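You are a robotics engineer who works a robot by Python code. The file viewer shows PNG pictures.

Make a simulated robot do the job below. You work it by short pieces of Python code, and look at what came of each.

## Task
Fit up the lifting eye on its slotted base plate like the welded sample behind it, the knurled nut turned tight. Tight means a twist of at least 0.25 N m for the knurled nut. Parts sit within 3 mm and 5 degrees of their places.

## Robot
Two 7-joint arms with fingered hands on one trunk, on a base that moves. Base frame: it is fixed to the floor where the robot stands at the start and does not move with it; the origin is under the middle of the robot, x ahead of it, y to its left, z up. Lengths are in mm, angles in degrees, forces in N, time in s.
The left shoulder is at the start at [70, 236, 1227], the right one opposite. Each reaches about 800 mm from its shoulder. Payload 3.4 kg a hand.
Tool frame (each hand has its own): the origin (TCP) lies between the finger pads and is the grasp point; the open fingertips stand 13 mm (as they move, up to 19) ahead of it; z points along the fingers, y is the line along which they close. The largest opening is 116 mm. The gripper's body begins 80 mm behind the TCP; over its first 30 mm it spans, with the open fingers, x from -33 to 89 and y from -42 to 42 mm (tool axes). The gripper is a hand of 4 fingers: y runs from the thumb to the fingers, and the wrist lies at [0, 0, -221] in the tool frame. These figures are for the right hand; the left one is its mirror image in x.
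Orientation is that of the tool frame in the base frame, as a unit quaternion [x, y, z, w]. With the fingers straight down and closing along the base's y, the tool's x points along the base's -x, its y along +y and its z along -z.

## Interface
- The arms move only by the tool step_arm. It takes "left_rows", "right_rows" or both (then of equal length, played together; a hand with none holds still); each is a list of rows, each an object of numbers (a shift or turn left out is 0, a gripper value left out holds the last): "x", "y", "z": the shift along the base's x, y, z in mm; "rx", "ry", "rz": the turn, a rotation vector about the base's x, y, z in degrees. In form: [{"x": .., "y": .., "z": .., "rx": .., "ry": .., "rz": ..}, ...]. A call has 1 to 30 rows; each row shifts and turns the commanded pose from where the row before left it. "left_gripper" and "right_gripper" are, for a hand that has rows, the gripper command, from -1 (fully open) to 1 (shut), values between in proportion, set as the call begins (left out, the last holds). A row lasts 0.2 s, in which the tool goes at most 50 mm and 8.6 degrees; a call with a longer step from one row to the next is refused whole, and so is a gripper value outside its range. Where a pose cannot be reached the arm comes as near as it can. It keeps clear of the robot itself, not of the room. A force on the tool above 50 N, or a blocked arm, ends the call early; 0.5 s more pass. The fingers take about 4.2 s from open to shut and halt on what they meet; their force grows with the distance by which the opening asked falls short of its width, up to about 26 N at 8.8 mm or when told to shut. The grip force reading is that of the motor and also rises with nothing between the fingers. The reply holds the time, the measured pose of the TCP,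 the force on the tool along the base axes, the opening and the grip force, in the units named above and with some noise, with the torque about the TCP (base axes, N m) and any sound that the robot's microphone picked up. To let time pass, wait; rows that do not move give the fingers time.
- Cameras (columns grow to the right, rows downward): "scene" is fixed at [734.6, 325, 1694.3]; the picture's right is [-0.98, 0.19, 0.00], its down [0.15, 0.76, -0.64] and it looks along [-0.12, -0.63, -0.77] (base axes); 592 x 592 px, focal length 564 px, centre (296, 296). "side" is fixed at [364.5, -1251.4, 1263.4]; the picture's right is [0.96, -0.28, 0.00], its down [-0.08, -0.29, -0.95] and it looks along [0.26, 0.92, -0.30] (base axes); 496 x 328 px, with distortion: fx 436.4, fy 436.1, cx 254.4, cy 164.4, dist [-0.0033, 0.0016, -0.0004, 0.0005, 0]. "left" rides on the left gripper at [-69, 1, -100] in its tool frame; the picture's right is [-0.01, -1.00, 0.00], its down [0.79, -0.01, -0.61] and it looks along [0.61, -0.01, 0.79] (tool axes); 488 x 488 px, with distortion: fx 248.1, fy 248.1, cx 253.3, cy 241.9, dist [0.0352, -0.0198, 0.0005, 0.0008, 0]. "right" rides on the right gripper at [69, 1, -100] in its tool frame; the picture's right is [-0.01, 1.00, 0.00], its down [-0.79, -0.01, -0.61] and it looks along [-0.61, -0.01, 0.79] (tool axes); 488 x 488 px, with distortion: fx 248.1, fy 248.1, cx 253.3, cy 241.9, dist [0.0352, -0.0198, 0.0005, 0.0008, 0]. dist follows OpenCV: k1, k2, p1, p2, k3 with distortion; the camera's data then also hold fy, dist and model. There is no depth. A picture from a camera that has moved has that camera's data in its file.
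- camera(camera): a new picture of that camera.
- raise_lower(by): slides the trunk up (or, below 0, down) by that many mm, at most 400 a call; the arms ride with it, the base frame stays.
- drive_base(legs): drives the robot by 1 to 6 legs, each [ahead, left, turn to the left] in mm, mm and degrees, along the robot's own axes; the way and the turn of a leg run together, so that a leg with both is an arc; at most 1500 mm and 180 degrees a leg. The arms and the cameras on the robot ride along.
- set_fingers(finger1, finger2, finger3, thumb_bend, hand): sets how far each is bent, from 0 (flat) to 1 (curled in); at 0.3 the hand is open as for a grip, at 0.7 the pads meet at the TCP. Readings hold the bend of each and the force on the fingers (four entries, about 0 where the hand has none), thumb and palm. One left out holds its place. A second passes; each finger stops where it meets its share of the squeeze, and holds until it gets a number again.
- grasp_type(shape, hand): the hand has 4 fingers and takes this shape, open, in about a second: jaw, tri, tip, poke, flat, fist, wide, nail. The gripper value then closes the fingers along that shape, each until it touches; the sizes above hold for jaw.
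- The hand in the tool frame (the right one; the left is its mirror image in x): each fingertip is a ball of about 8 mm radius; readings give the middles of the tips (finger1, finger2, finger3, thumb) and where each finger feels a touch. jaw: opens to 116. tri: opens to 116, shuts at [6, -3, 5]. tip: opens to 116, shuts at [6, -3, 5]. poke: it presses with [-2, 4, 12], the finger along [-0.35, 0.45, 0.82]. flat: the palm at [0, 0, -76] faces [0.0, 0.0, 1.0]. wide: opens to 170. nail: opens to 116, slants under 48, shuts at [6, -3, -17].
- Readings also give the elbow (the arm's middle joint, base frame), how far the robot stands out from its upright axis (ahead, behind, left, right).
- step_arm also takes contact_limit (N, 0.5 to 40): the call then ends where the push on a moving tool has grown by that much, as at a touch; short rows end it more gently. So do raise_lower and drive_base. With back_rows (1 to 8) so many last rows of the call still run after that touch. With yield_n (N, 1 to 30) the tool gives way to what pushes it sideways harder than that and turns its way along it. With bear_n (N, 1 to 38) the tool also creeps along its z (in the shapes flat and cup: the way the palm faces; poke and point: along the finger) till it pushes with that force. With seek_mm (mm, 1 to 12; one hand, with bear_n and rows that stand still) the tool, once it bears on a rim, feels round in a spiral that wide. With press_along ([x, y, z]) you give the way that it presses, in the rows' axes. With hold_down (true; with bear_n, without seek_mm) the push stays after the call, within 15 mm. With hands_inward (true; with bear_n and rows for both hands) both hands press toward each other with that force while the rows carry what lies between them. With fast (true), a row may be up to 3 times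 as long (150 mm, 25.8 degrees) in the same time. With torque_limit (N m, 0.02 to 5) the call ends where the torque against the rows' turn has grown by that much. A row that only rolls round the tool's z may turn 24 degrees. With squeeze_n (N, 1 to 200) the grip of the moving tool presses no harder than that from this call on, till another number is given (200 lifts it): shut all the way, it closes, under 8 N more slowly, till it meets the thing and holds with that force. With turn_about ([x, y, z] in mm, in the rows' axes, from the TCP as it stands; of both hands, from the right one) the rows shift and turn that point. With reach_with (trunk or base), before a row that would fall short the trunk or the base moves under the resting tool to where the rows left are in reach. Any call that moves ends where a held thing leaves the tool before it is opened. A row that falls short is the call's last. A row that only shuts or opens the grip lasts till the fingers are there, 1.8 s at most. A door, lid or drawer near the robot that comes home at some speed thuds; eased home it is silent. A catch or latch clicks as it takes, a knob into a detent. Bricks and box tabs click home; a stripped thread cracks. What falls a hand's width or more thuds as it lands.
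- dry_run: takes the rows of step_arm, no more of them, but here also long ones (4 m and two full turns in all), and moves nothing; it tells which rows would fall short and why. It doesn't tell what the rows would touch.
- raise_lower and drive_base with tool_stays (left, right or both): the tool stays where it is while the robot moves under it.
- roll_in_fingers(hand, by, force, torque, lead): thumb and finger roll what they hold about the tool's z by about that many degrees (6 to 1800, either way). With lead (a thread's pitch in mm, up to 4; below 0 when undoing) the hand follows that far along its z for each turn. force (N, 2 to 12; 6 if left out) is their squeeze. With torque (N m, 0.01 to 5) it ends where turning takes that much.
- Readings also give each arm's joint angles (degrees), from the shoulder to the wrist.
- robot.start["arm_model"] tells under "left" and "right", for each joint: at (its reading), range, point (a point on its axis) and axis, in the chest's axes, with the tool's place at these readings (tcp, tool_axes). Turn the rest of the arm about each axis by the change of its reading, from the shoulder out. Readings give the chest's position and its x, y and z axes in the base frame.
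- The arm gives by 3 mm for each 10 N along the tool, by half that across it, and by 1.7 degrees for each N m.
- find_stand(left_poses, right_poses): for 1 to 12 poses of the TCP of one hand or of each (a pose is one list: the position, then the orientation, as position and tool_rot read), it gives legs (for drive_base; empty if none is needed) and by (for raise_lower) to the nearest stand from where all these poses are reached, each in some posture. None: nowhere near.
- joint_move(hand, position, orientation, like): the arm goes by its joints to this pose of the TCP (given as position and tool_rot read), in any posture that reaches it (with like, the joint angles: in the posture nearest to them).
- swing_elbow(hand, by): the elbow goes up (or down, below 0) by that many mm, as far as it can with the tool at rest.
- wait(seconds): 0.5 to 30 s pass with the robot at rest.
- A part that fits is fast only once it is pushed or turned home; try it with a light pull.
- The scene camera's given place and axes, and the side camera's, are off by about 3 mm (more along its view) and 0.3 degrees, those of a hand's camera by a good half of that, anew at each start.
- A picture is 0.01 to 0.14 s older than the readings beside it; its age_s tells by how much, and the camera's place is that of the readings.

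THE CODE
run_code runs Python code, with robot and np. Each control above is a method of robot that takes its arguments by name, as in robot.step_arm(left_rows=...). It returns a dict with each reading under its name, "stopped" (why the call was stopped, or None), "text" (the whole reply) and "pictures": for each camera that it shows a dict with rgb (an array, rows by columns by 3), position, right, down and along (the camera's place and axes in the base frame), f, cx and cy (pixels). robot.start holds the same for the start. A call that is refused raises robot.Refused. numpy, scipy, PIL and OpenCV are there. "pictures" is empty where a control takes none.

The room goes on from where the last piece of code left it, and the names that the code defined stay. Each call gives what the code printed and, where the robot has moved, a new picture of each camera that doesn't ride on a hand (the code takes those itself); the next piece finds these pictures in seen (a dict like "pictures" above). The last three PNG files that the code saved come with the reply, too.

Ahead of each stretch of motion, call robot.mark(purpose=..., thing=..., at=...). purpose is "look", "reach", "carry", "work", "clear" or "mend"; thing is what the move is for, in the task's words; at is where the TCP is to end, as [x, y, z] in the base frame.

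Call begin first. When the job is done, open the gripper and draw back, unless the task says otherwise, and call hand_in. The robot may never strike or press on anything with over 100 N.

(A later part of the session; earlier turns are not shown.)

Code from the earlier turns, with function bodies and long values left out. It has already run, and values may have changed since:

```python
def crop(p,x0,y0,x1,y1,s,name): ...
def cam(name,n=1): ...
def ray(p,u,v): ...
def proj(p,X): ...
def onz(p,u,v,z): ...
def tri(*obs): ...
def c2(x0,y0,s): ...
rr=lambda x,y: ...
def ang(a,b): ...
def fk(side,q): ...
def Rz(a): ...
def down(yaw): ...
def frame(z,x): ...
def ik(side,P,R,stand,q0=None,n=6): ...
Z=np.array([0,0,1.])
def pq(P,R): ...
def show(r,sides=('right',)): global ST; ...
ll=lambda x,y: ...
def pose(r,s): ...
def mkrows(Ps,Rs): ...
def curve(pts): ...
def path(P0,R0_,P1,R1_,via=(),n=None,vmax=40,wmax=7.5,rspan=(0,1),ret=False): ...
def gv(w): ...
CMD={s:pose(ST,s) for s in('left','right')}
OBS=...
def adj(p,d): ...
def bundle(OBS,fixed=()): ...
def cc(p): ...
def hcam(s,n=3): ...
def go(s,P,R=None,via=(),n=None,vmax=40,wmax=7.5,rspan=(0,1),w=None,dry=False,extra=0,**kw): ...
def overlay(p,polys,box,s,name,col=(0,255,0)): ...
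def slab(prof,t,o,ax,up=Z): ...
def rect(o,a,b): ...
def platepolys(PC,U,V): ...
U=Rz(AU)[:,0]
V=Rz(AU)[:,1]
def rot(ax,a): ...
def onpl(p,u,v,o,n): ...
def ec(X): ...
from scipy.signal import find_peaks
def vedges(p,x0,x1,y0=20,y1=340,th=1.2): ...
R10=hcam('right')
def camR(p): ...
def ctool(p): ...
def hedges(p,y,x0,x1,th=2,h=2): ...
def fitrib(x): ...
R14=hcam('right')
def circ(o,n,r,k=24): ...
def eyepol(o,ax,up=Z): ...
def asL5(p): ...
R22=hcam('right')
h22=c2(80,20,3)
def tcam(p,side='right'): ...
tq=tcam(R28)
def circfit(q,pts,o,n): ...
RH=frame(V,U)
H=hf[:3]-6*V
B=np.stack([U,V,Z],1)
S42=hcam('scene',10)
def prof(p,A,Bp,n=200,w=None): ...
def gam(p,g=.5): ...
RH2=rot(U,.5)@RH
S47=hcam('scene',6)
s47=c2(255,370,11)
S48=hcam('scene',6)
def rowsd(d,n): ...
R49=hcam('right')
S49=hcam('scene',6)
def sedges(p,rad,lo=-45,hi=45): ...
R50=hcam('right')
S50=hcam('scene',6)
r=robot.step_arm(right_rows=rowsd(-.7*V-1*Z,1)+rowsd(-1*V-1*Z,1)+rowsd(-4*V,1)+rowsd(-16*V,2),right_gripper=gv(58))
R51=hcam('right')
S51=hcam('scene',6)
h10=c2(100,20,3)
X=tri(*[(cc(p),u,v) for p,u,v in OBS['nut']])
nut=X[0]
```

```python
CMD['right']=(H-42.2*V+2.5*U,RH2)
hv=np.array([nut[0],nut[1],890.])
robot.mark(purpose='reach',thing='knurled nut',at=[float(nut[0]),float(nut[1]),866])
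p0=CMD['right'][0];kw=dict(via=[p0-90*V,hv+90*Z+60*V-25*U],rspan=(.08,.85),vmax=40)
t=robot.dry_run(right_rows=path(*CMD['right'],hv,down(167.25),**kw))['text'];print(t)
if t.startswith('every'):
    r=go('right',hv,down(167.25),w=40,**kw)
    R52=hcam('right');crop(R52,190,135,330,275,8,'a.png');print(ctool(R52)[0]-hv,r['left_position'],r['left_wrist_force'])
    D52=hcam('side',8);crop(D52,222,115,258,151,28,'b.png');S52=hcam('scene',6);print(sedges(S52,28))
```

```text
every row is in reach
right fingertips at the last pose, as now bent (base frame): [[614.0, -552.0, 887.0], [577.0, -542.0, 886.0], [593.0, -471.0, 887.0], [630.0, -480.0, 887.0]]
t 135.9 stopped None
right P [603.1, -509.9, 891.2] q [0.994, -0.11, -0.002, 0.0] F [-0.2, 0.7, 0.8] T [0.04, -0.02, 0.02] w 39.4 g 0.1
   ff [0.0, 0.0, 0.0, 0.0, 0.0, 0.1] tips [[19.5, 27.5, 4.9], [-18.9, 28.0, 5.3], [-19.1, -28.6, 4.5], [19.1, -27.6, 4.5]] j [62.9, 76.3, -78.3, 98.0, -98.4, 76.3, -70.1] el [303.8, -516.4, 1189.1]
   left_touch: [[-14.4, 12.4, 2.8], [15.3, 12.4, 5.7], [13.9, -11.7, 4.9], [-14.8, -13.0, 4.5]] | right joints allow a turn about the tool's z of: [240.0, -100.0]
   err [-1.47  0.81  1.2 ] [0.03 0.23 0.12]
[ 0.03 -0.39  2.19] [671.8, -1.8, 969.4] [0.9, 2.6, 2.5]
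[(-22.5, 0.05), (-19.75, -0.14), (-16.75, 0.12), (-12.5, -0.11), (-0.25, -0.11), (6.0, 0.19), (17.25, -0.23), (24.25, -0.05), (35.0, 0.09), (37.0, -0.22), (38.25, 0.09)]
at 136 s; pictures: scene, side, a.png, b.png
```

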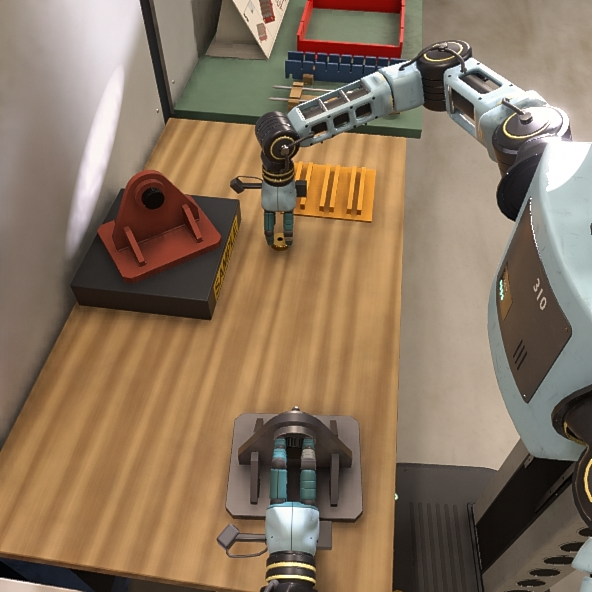

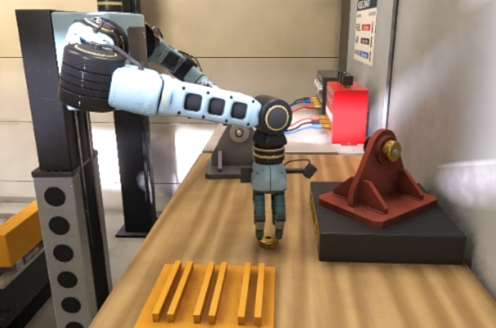

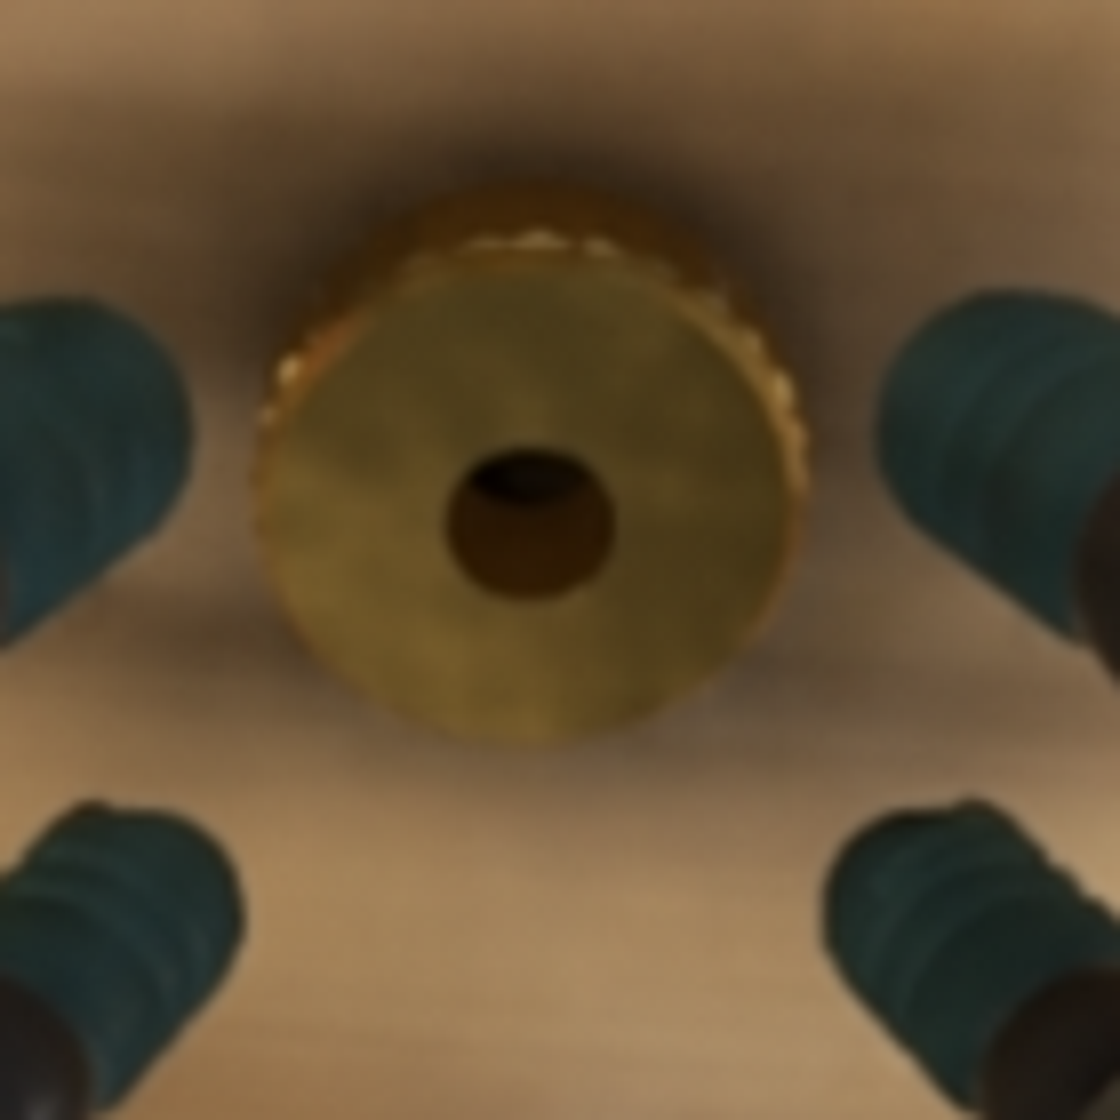

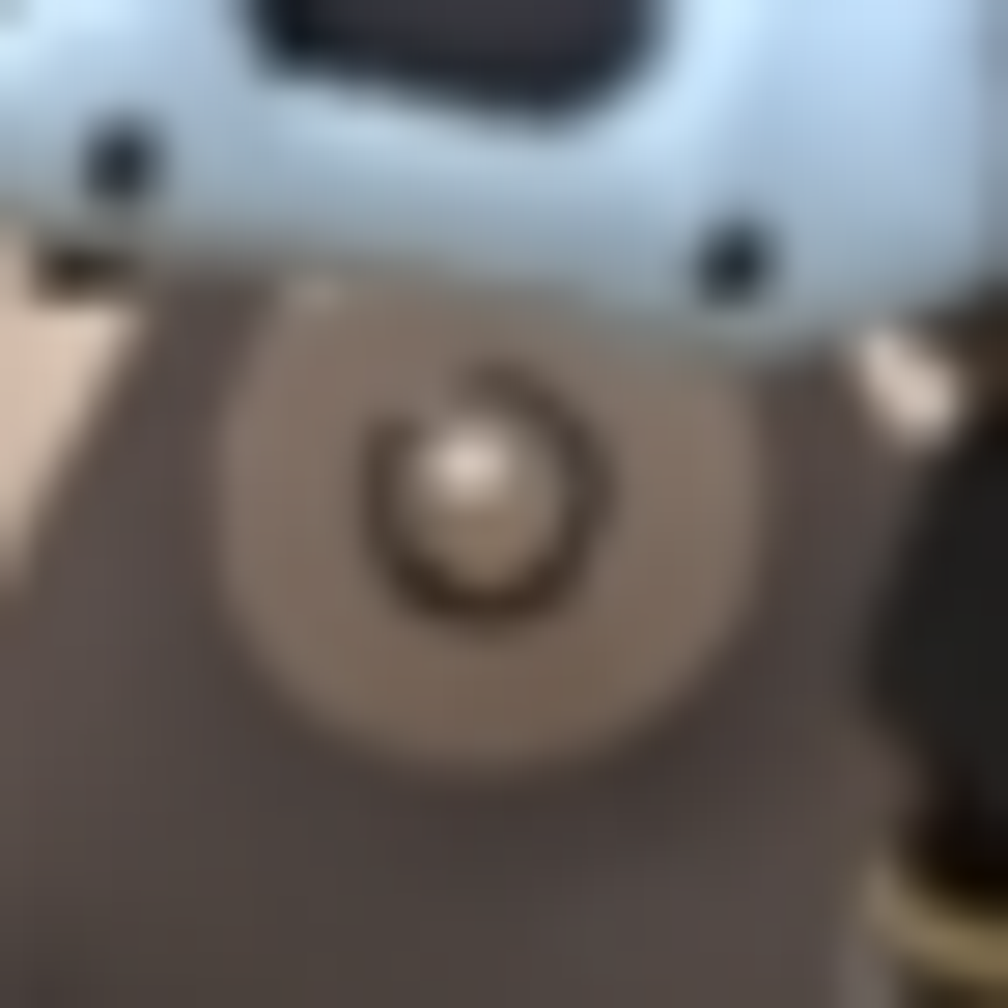

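```python
h52=c2(190,135,8)
c=circfit(tq,[h52(*a) for a in[(445,526),(617,524),(531,445),(530,603)]],[0,0,25.7],Z);print(c,circfit(tq,[h52(*a) for a in[(250,500),(810,480),(530,745),(330,670),(730,668)]],[0,0,26.5],Z))
d=down(167.25)@[c[0]+.4,c[1]+.25,0];print(d)
p0=CMD['right'][0];tg=p0+d-25.3*Z
r=go('right',tg,via=[p0+d-8*Z],n=5,w=32)
R53=hcam('right');crop(R53,190,155,330,295,8,'a.png');print(ctool(R53)[0])
```

```text
[ 0.64 -0.28 25.7   6.3 ] [ 1.23 -0.36 26.5  20.24]
[ 1.02 -0.2   0.  ]
t 137.6 stopped None
right P [605.3, -510.5, 865.9] q [0.994, -0.11, -0.002, 0.0] F [-0.1, -0.9, -0.3] T [-0.01, 0.02, 0.04] w 30.4 g 0.0
   ff [0.0, 0.0, 0.1, 0.0, 0.0, 0.1] tips [[18.8, 24.2, 4.8], [-19.4, 23.9, 5.2], [-18.9, -24.4, 5.2], [18.8, -23.6, 5.1]] j [60.5, 74.3, -79.4, 95.2, -99.6, 73.0, -70.5] el [311.0, -514.4, 1182.2]
   left_touch: [[-13.5, 12.2, 3.1], [15.1, 11.7, 4.7], [13.6, -12.1, 4.2], [-14.8, -13.6, 4.3]] | right joints allow a turn about the tool's z of: [240.0, -100.0]
   err [-0.29  0.42  1.2 ] [0.03 0.23 0.12]
[ 605.92 -512.39  866.08]
at 138 s; pictures: scene, side, a.png
```

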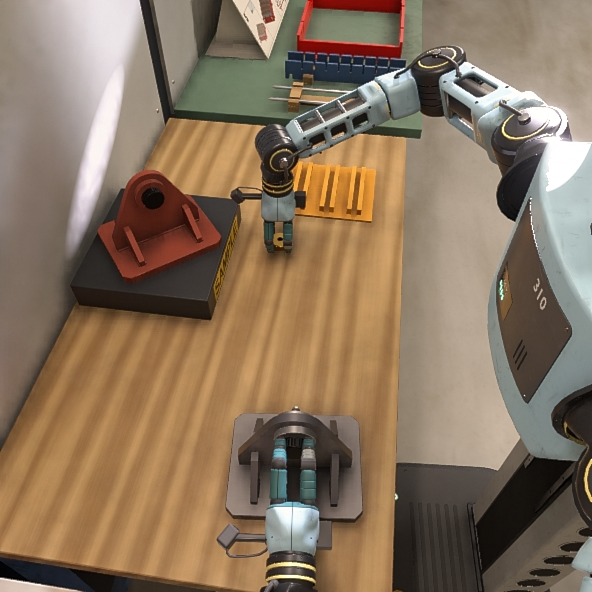

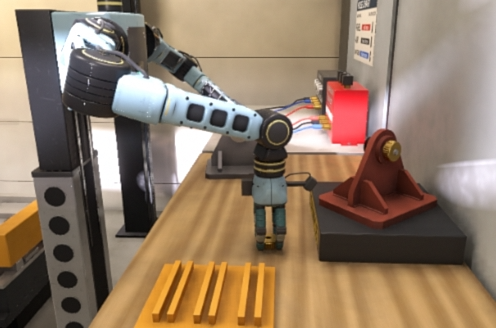

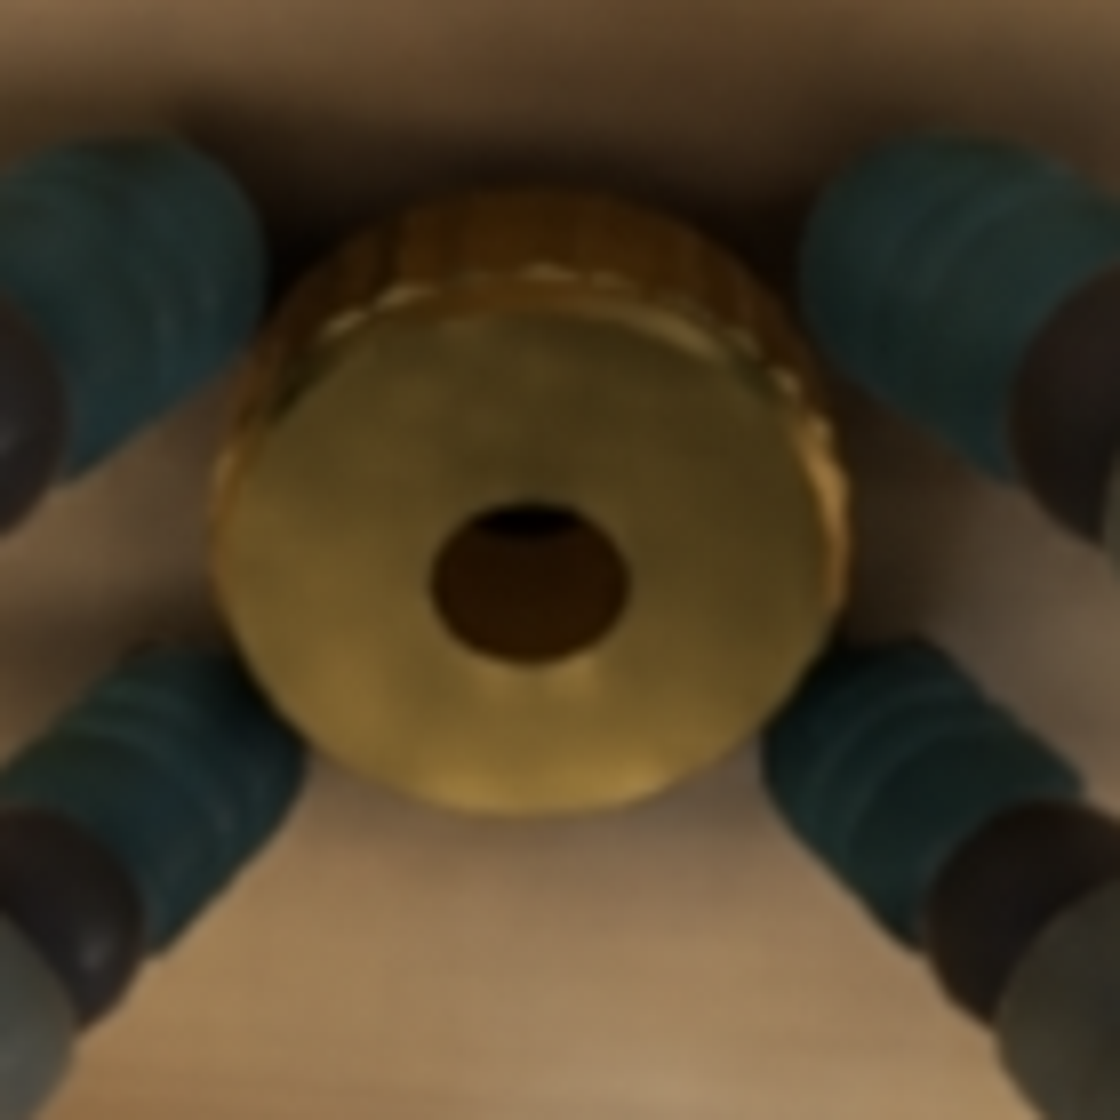

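```python
h53=c2(190,155,8)
c=circfit(tq,[h53(*a) for a in[(430,585),(631,583),(531,503),(530,665)]],[0,0,.3],Z);print(c)
r=go('right',CMD['right'][0],n=1,w=0,squeeze_n=10,extra=3)
R54=hcam('right');crop(R54,190,155,330,295,8,'a.png')
ff=r['right_finger forces']
if min(ff[0],ff[1],ff[2],ff[4])>4:
    tg=H-62*V+0.5*U+1.5*Z
    robot.mark(purpose='carry',thing='knurled nut, to the thread',at=(H-50*V).tolist())
    p0=CMD['right'][0];kw=dict(via=[p0+45*Z,p0+115*Z-35*U+60*V,tg-70*V+4*Z],rspan=(.1,.92),vmax=34,wmax=7)
    RH3=rot(U,.6)@RH
    t=robot.dry_run(right_rows=path(*CMD['right'],tg,RH3,**kw))['text'];print(t)
    if t.startswith('every'):
        r=go('right',tg,RH3,**kw)
        R55=hcam('right');S55=hcam('scene',6);crop(gam(R55,.8),190,120,330,270,7,'b.png');crop(S55,255,370,335,460,11,'c.png');print((ctool(R55)[0]-H)@B,(R55['tool'][0]-H)@B,r['left_position'],r['left_wrist_force'])
```

```text
[-1.36 -0.49  0.3   6.23]
t 139.7 stopped None
right P [605.3, -510.7, 865.6] q [0.994, -0.11, -0.002, 0.0] F [-0.1, -0.3, 0.7] T [-0.03, 0.03, 0.02] w 18.7 g 9.9
   ff [7.7, 11.6, 10.0, 0.0, 9.2, 0.0] tips [[19.5, 15.8, 2.4], [-18.8, 18.2, 5.2], [-18.6, -17.7, 4.3], [19.3, -14.0, 4.5]] j [60.5, 74.3, -79.5, 95.2, -99.6, 73.0, -70.5] el [311.0, -514.4, 1182.2]
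   left_mean force: [0.4, 2.11, 1.98] | left_touch: [[-13.9, 12.3, 2.4], [15.1, 12.5, 3.7], [13.7, -12.9, 3.4], [-14.5, -13.2, 3.9]] | right_mean force: [0.07, 0.04, 0.06] | right_touch: [[13.6, 12.1, 4.1], [-15.6, 13.6, 5.1], [-14.8, -14.5, 4.1], [15.4, -10.1, 3.2]] | right joints allow a turn about the tool's z of: [240.0, -100.0]
   err [-0.29  0.22  0.9 ] [0.03 0.23 0.12]
every row is in reach
right fingertips at the last pose, as now bent (base frame): [[672.0, -91.0, 956.0], [635.0, -81.0, 954.0], [635.0, -83.0, 990.0], [672.0, -91.0, 986.0]]
t 144.9 stopped None
right P [652.1, -88.0, 969.1] q [-0.698, 0.078, -0.08, 0.707] F [-0.9, -0.6, -1.4] T [-0.01, 0.01, -0.03] w 18.7 g 10.2
   ff [8.0, 12.2, 9.4, 0.1, 9.1, 0.0] tips [[19.5, 15.8, 2.4], [-18.9, 19.0, 4.8], [-18.6, -17.7, 4.3], [19.3, -14.0, 4.5]] j [36.4, 49.8, -72.5, 102.2, -17.5, 42.3, -116.7] el [360.3, -461.8, 1070.8]
   left_touch: [[-14.1, 12.1, 2.9], [15.2, 11.9, 4.0], [14.6, -12.4, 4.7], [-14.4, -12.6, 4.0]] | right_touch: [[13.8, 13.1, 4.6], [-15.2, 14.8, 5.0], [-14.5, -14.2, 3.6], [15.0, -11.2, 3.6]] | right joints allow a turn about the tool's z of: [340.0, -80.0]
   err [-1.02  2.35 -2.13] [ 0.12 -0.11 -0.08]
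[ -0.3  -61.07  -0.57] [ -1.02 -59.94  -0.63] [671.9, -1.5, 969.3] [0.6, 2.6, 1.6]
at 145 s; pictures: scene, side, a.png, b.png, c.png
```

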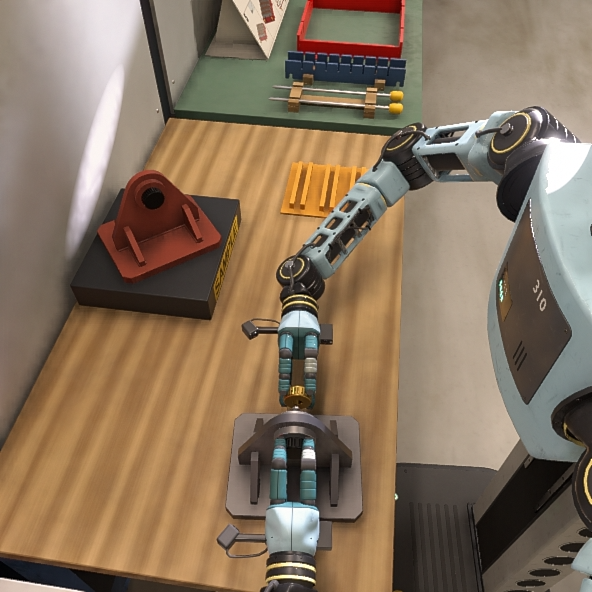

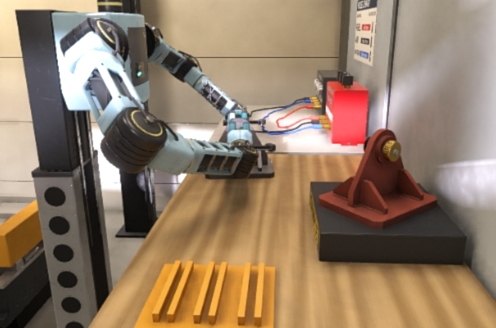

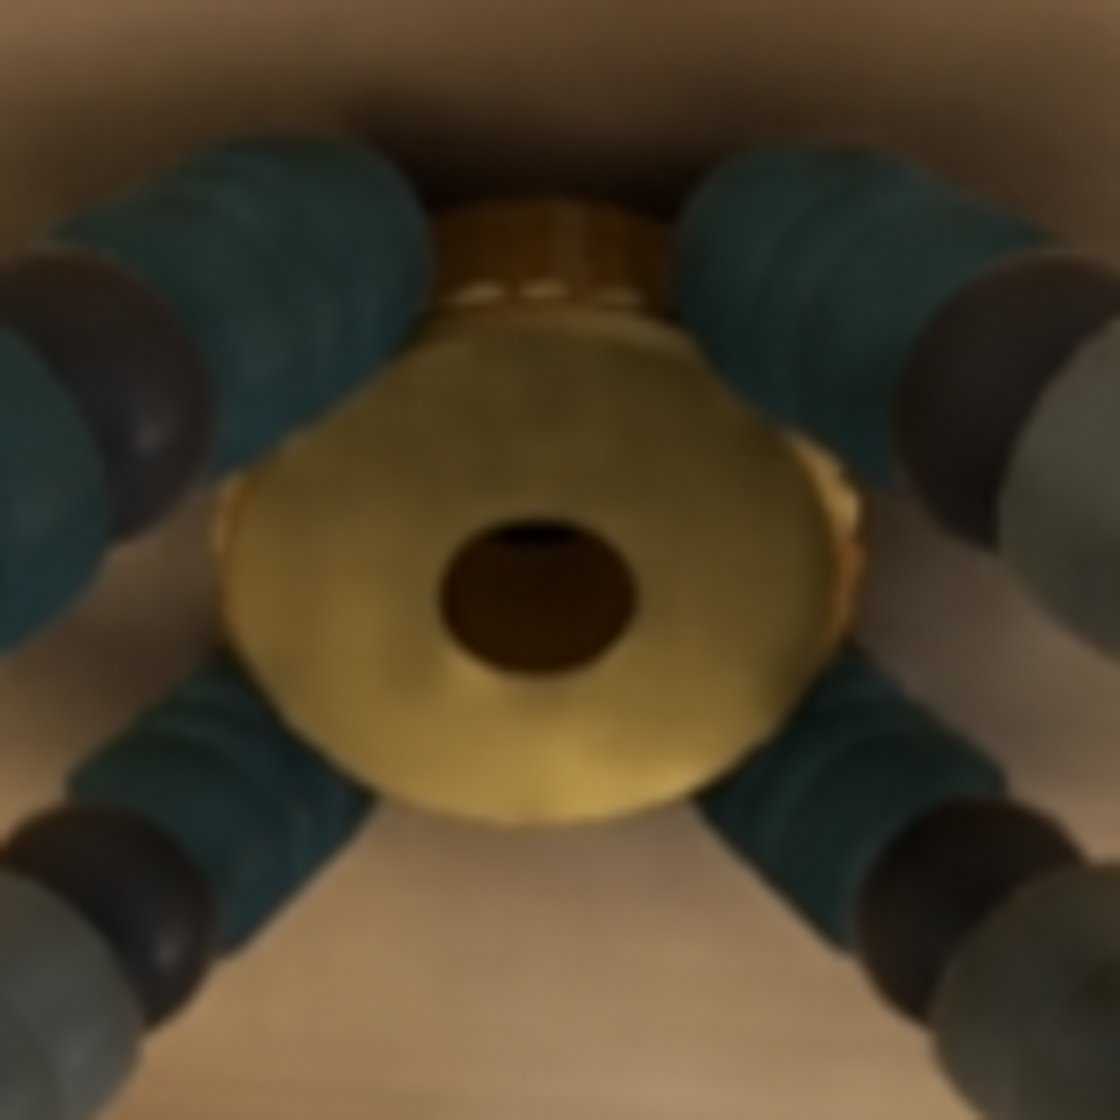

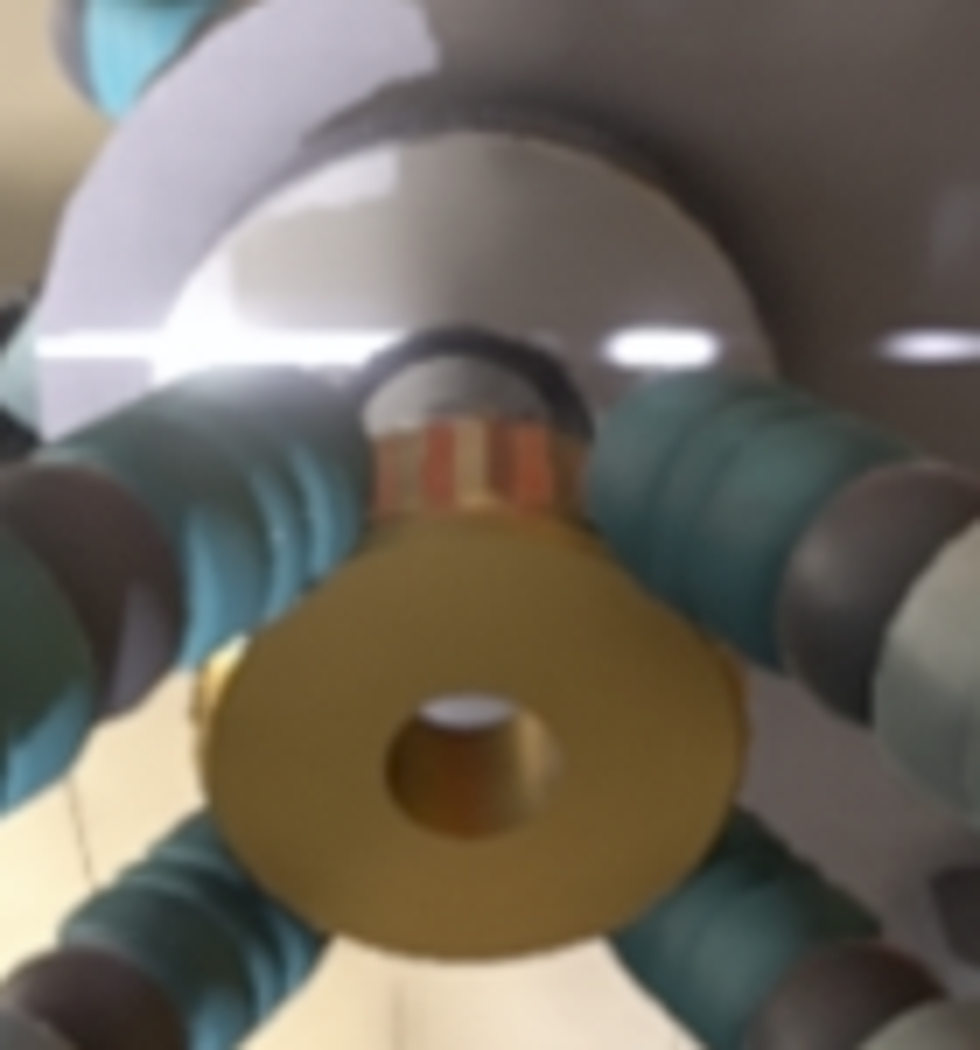

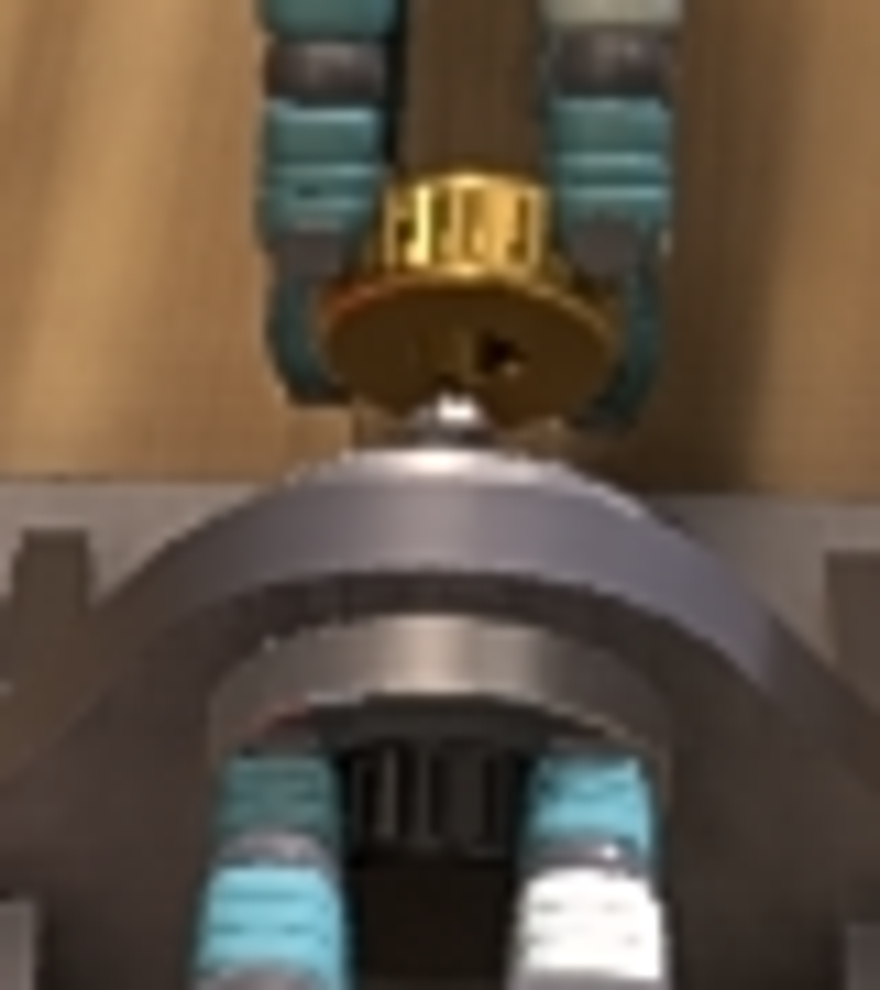

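```python
h55=c2(190,120,7)
for z in(-1,0,1):print('nut hole',circfit(tq,[h55(*a) for a in[(384,768),(564,766),(474,694),(473,840)]],[0,0,z],Z))
print('nut far hole edge',onz(tq,*h55(468,729),15.5))
print('ring',circfit(tq,[h55(*a) for a in[(165,325),(230,222),(330,158),(470,130),(600,158),(700,222),(760,310),(775,370)]],[0,0,44.5],Z))
print('ring hole',circfit(tq,[h55(*a) for a in[(345,395),(390,345),(465,324),(540,345),(590,410)]],[0,0,44.5],Z))
print('shoulder',circfit(tq,[h55(*a) for a in[(362,420),(395,378),(455,357),(515,375),(552,415)]],[0,0,48],Z))
print('R51 ring',circfit(tq,[h52(*a) for a in[(137,510),(932,505),(530,155),(535,868),(235,285),(830,285),(830,740)]],[0,0,26],Z))
print('R51 shoulder',circfit(tq,[h52(*a) for a in[(398,530),(650,530),(525,418),(435,452),(615,450)]],[0,0,29.5],Z))
print('R51 tip',circfit(tq,[h52(*a) for a in[(443,697),(597,697),(520,631),(520,762)]],[0,0,7.8],Z))
print('scene nut',(onz(cc(S55),*s47(469,345),H[2]-1)-H)@B,'tip',(onz(cc(S55),*s47(452,420),H[2])-H)@B)
overlay(S55,[[H+60*V,H-90*V]],(275,375,315,425),22,'a.png')
```

```text
nut hole [-1.44  0.2  -1.    6.36]
nut hole [-2.13  0.22  0.    6.42]
nut hole [-2.82  0.23  1.    6.49]
nut far hole edge [-8.82 -0.07 15.5 ]
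ring [ 1.03 -0.29 44.5  28.92]
ring hole [ 2.04 -0.2  44.5  11.96]
shoulder [ 0.06 -0.78 48.    9.52]
R51 ring [-1.98 -0.22 26.   28.75]
R51 shoulder [-2.1  -0.74 29.5   9.42]
R51 tip [-2.58 -1.13  7.8   5.12]
scene nut [ -2.13 -46.79  -1.  ] tip [ -0.24 -35.24   0.  ]
at 145 s; pictures: a.png
```

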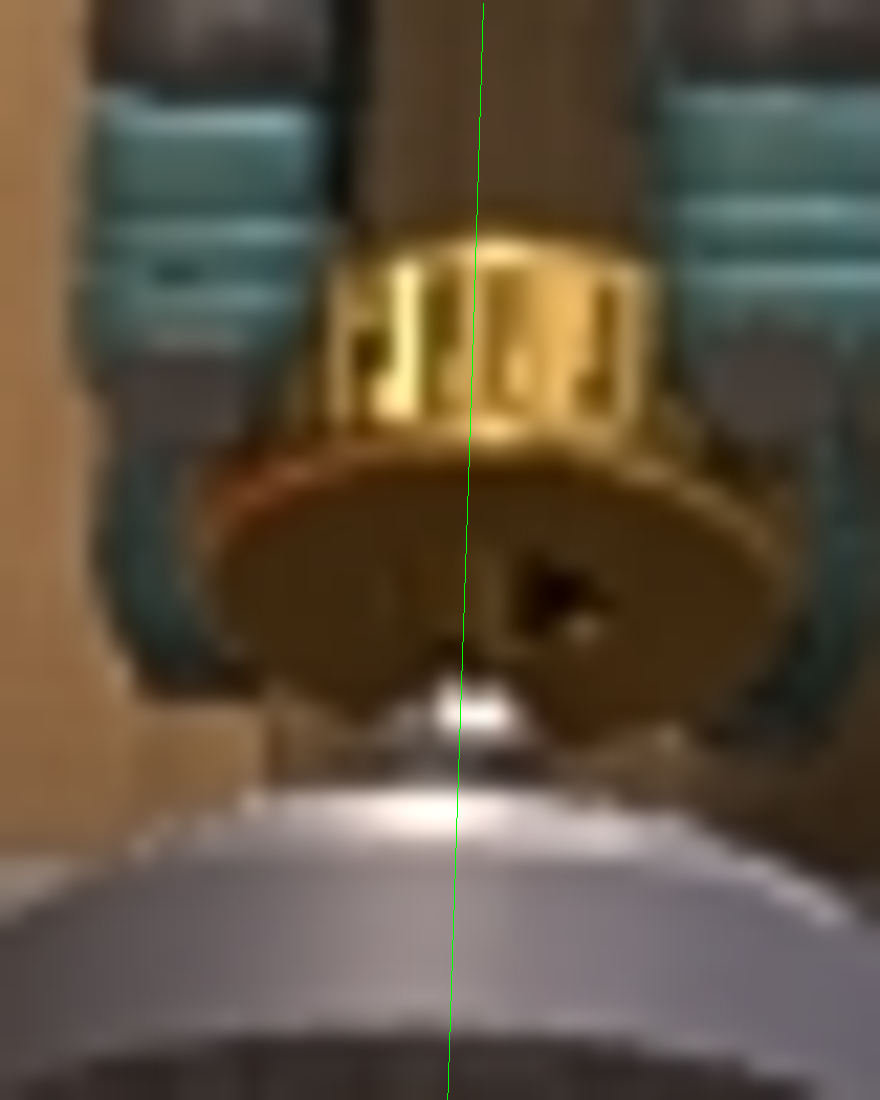

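```python
p0=CMD['right'][0];d=1.7*U+1.3*Z
r=go('right',p0+d+9.5*V,via=[p0+d+3*V],n=4)
R56=hcam('right');S56=hcam('scene',6);crop(gam(R56,.8),190,120,330,270,7,'b.png');overlay(S56,[[H+60*V,H-90*V]],(275,375,315,425),22,'a.png');print((ctool(R56)[0]-H)@B,(R56['tool'][0]-H)@B,r['left_position'],r['left_wrist_force'])
```

```text
t 146.4 stopped None
right P [657.4, -82.1, 973.3] q [-0.698, 0.078, -0.08, 0.707] F [0.5, 0.9, -1.6] T [-0.05, 0.01, 0.0] w 18.7 g 9.5
   ff [8.0, 12.2, 9.4, 0.1, 9.1, 0.0] tips [[19.5, 15.8, 2.4], [-18.9, 19.0, 4.8], [-18.6, -17.7, 4.3], [19.3, -14.0, 4.5]] j [38.6, 48.9, -74.8, 102.1, -16.1, 41.0, -117.3] el [369.2, -462.0, 1075.1]
   left_touch: [[-14.6, 11.3, 2.7], [15.2, 11.7, 4.5], [13.8, -11.8, 4.3], [-14.6, -13.2, 3.6]] | right_touch: [[14.2, 12.9, 3.2], [-15.4, 14.1, 5.3], [-15.0, -14.1, 3.9], [14.9, -11.8, 4.1]] | right joints allow a turn about the tool's z of: [340.0, -80.0]
   err [ 0.52 -0.64  0.77] [ 0.12 -0.11 -0.08]
[  1.89 -52.42   1.48] [  2.85 -53.01   3.57] [671.9, -1.5, 969.2] [0.6, 2.0, 2.3]
at 146 s; pictures: scene, side, b.png, a.png
```

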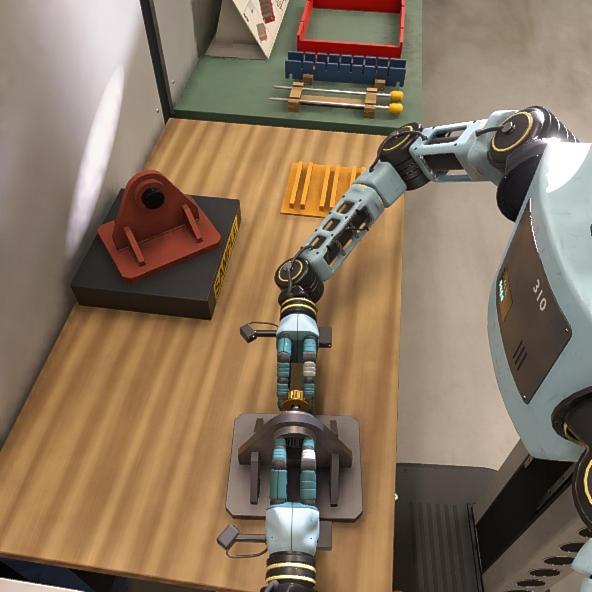

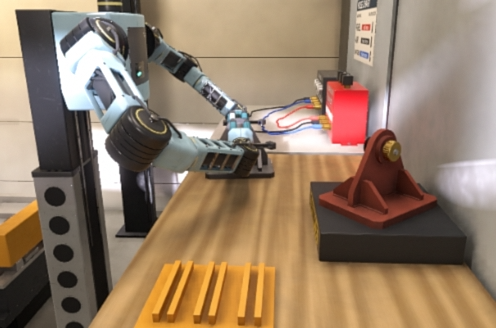

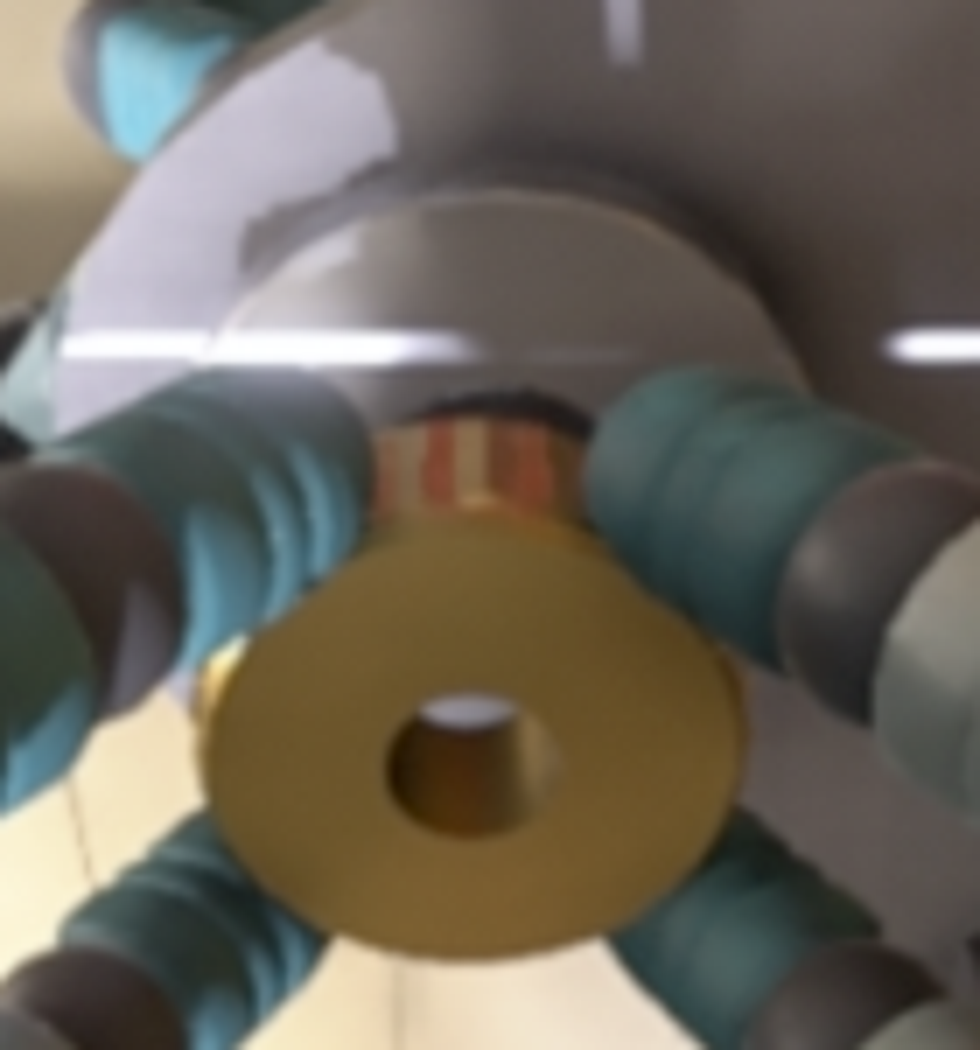

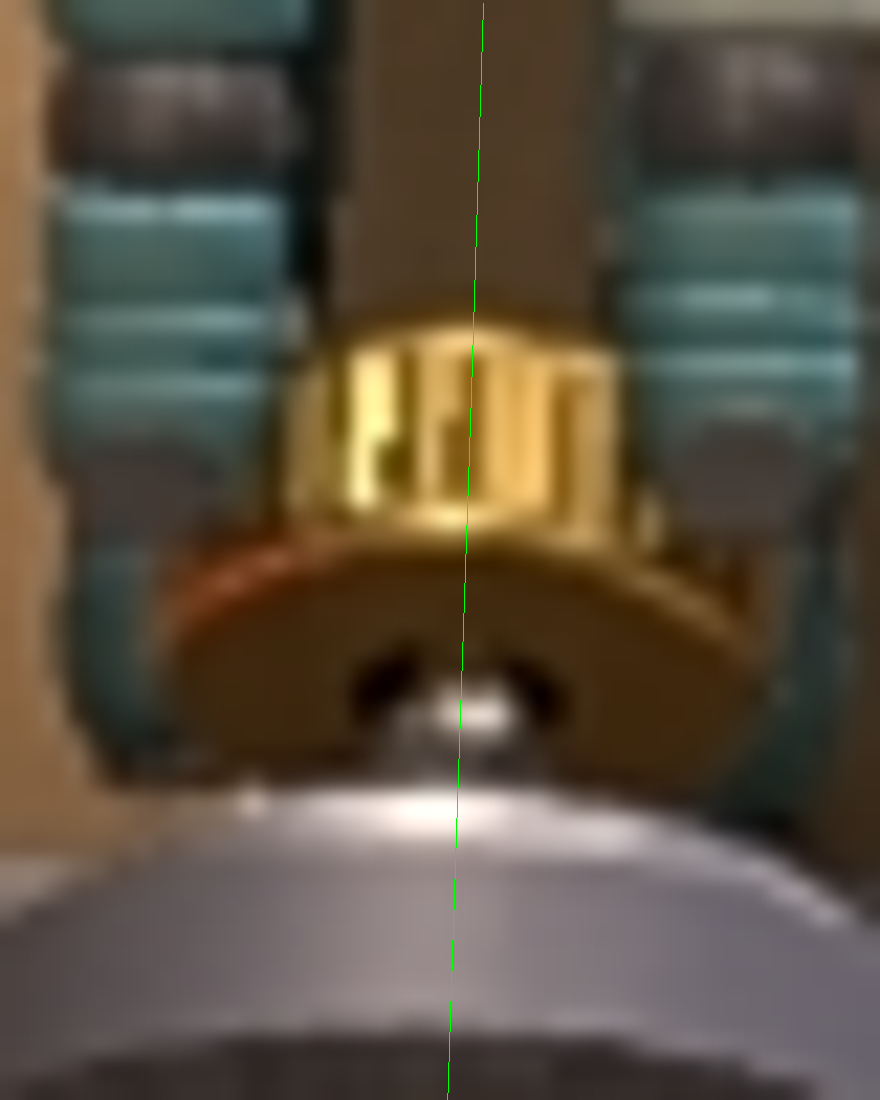

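```python
c=circfit(tq,[h55(*a) for a in[(215,330),(275,262),(370,208),(505,188),(620,210),(720,265),(780,330),(808,385)]],[0,0,36.3],Z);print('ring',c)
dz=-(c[1]-.9-.1);print(dz)
p0=CMD['right'][0]
r=go('right',p0+dz*Z+1.0*V,n=2)
R57=hcam('right');S57=hcam('scene',6);crop(gam(R57,.8),190,120,330,270,7,'b.png');overlay(S57,[[H+60*V,H-90*V]],(275,375,315,425),22,'a.png');print((ctool(R57)[0]-H)@B,(R57['tool'][0]-H)@B,r['left_position'],r['left_wrist_force'])
```

```text
ring [-1.53  2.2  36.3  29.33]
-1.1996238295245698
t 147.5 stopped None
right P [655.5, -81.3, 970.8] q [-0.698, 0.078, -0.08, 0.707] F [-0.5, 0.0, -1.5] T [-0.02, 0.0, 0.01] w 18.7 g 10.1
   ff [8.1, 12.2, 9.5, 0.0, 9.1, 0.0] tips [[19.5, 15.8, 2.4], [-18.9, 19.0, 4.8], [-18.6, -17.7, 4.3], [19.3, -14.0, 4.5]] j [38.5, 48.6, -74.8, 101.8, -16.1, 41.0, -117.5] el [372.0, -461.3, 1073.6]
   left_touch: [[-14.2, 12.4, 3.5], [15.6, 12.2, 4.7], [13.9, -12.2, 4.0], [-15.5, -13.5, 3.6]] | right_touch: [[13.6, 12.9, 3.7], [-14.4, 15.2, 5.9], [-14.2, -13.9, 4.4], [14.9, -10.7, 4.0]] | right joints allow a turn about the tool's z of: [340.0, -80.0]
   err [-1.6  -0.82 -0.53] [ 0.12 -0.11 -0.08]
[  1.46 -52.46  -0.74] [  0.82 -52.65   1.07] [671.9, -1.5, 969.2] [-0.2, 2.2, 3.4]
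at 148 s; pictures: scene, side, b.png, a.png
```

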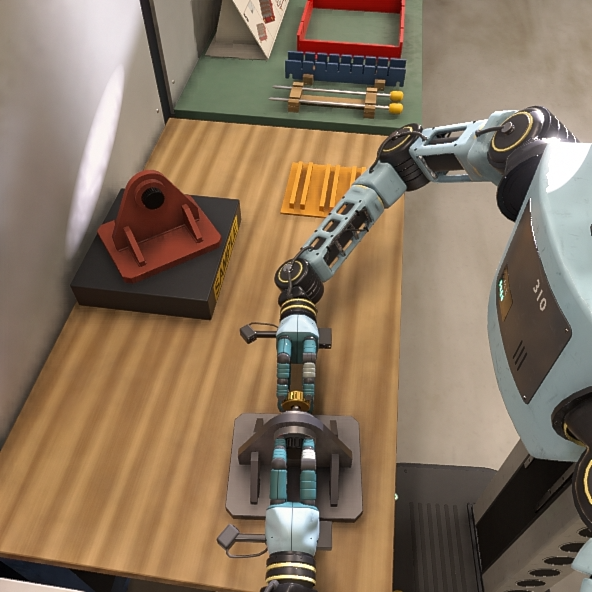

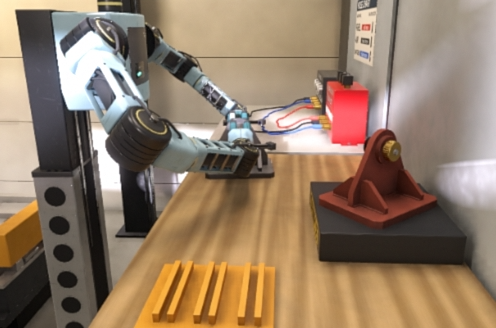

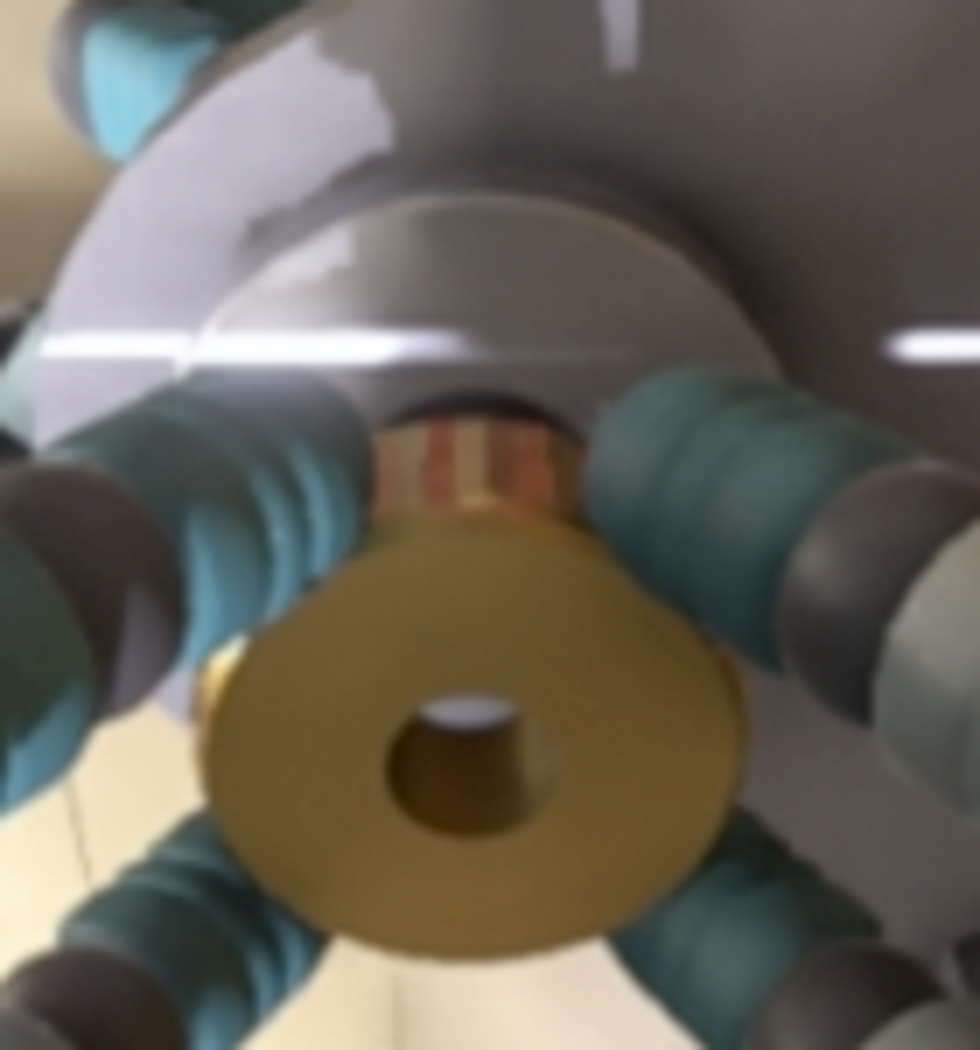

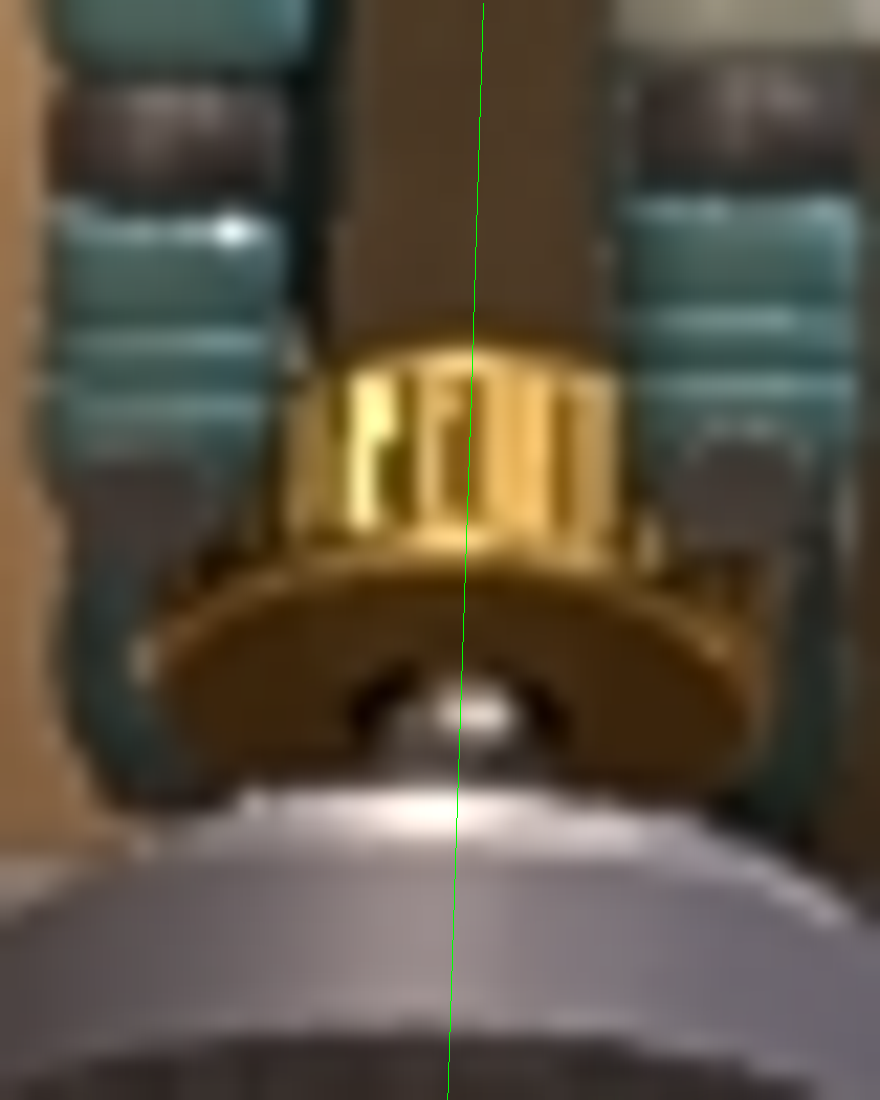

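```python
rows=rowsd(1.2*V+.3*Z,1)+rowsd(6*V,6)
r=robot.step_arm(right_rows=rows,contact_limit=2.5);show(r,('right','left'))
R58=hcam('right');S58=hcam('scene',6);crop(gam(R58,.8),190,120,330,270,7,'b.png');overlay(S58,[[H+60*V,H-90*V]],(275,375,315,425),22,'a.png');print((ctool(R58)[0]-H)@B,(R58['tool'][0]-H)@B,sedges(S58,28))
```

```text
t 149.6 stopped None
right P [657.8, -72.8, 971.3] q [-0.698, 0.078, -0.08, 0.707] F [-0.6, 0.4, -1.5] T [0.0, -0.04, 0.03] w 18.6 g 10.2
   ff [8.1, 12.4, 9.4, 0.0, 9.4, 0.0] tips [[19.5, 15.8, 2.4], [-18.9, 19.0, 4.8], [-18.6, -17.7, 4.3], [19.3, -14.0, 4.5]] j [38.6, 47.6, -75.0, 101.8, -16.6, 40.0, -117.1] el [374.2, -457.9, 1070.4]
left P [671.9, -1.5, 969.2] q [-0.078, -0.698, 0.708, 0.078] F [1.1, 2.2, 2.5] T [-0.05, 0.02, -0.01] w 19.2 g 10.8
   ff [11.8, 13.4, 13.7, 0.0, 13.2, 0.0] tips [[-18.7, 14.4, 2.6], [19.2, 14.5, 3.5], [18.7, -14.4, 4.2], [-19.3, -15.7, 3.9]] j [39.7, 66.7, -78.9, 103.7, -3.0, 52.3, -128.6] el [557.9, 418.1, 1124.7]
   left_touch: [[-14.7, 11.8, 2.8], [14.8, 12.3, 4.0], [14.3, -11.9, 4.3], [-14.7, -13.4, 4.0]] | right_touch: [[14.5, 12.7, 3.9], [-15.2, 14.3, 4.6], [-15.2, -14.3, 4.3], [14.6, -11.2, 4.2]] | right joints allow a turn about the tool's z of: [340.0, -80.0]
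[  3.08 -44.88  -0.05] [  1.19 -43.85   1.57] [(-40.25, 0.13), (-37.0, -0.06), (-26.75, 0.04), (-24.0, -0.18), (-21.5, 0.04), (-19.25, -0.04), (-16.75, 0.2), (-12.5, -0.06), (1.0, -0.12), (4.5, -0.04), (6.25, 0.2), (17.25, -0.23), (22.75, -0.04), (37.0, -0.08)]
at 150 s; pictures: scene, side, b.png, a.png
```

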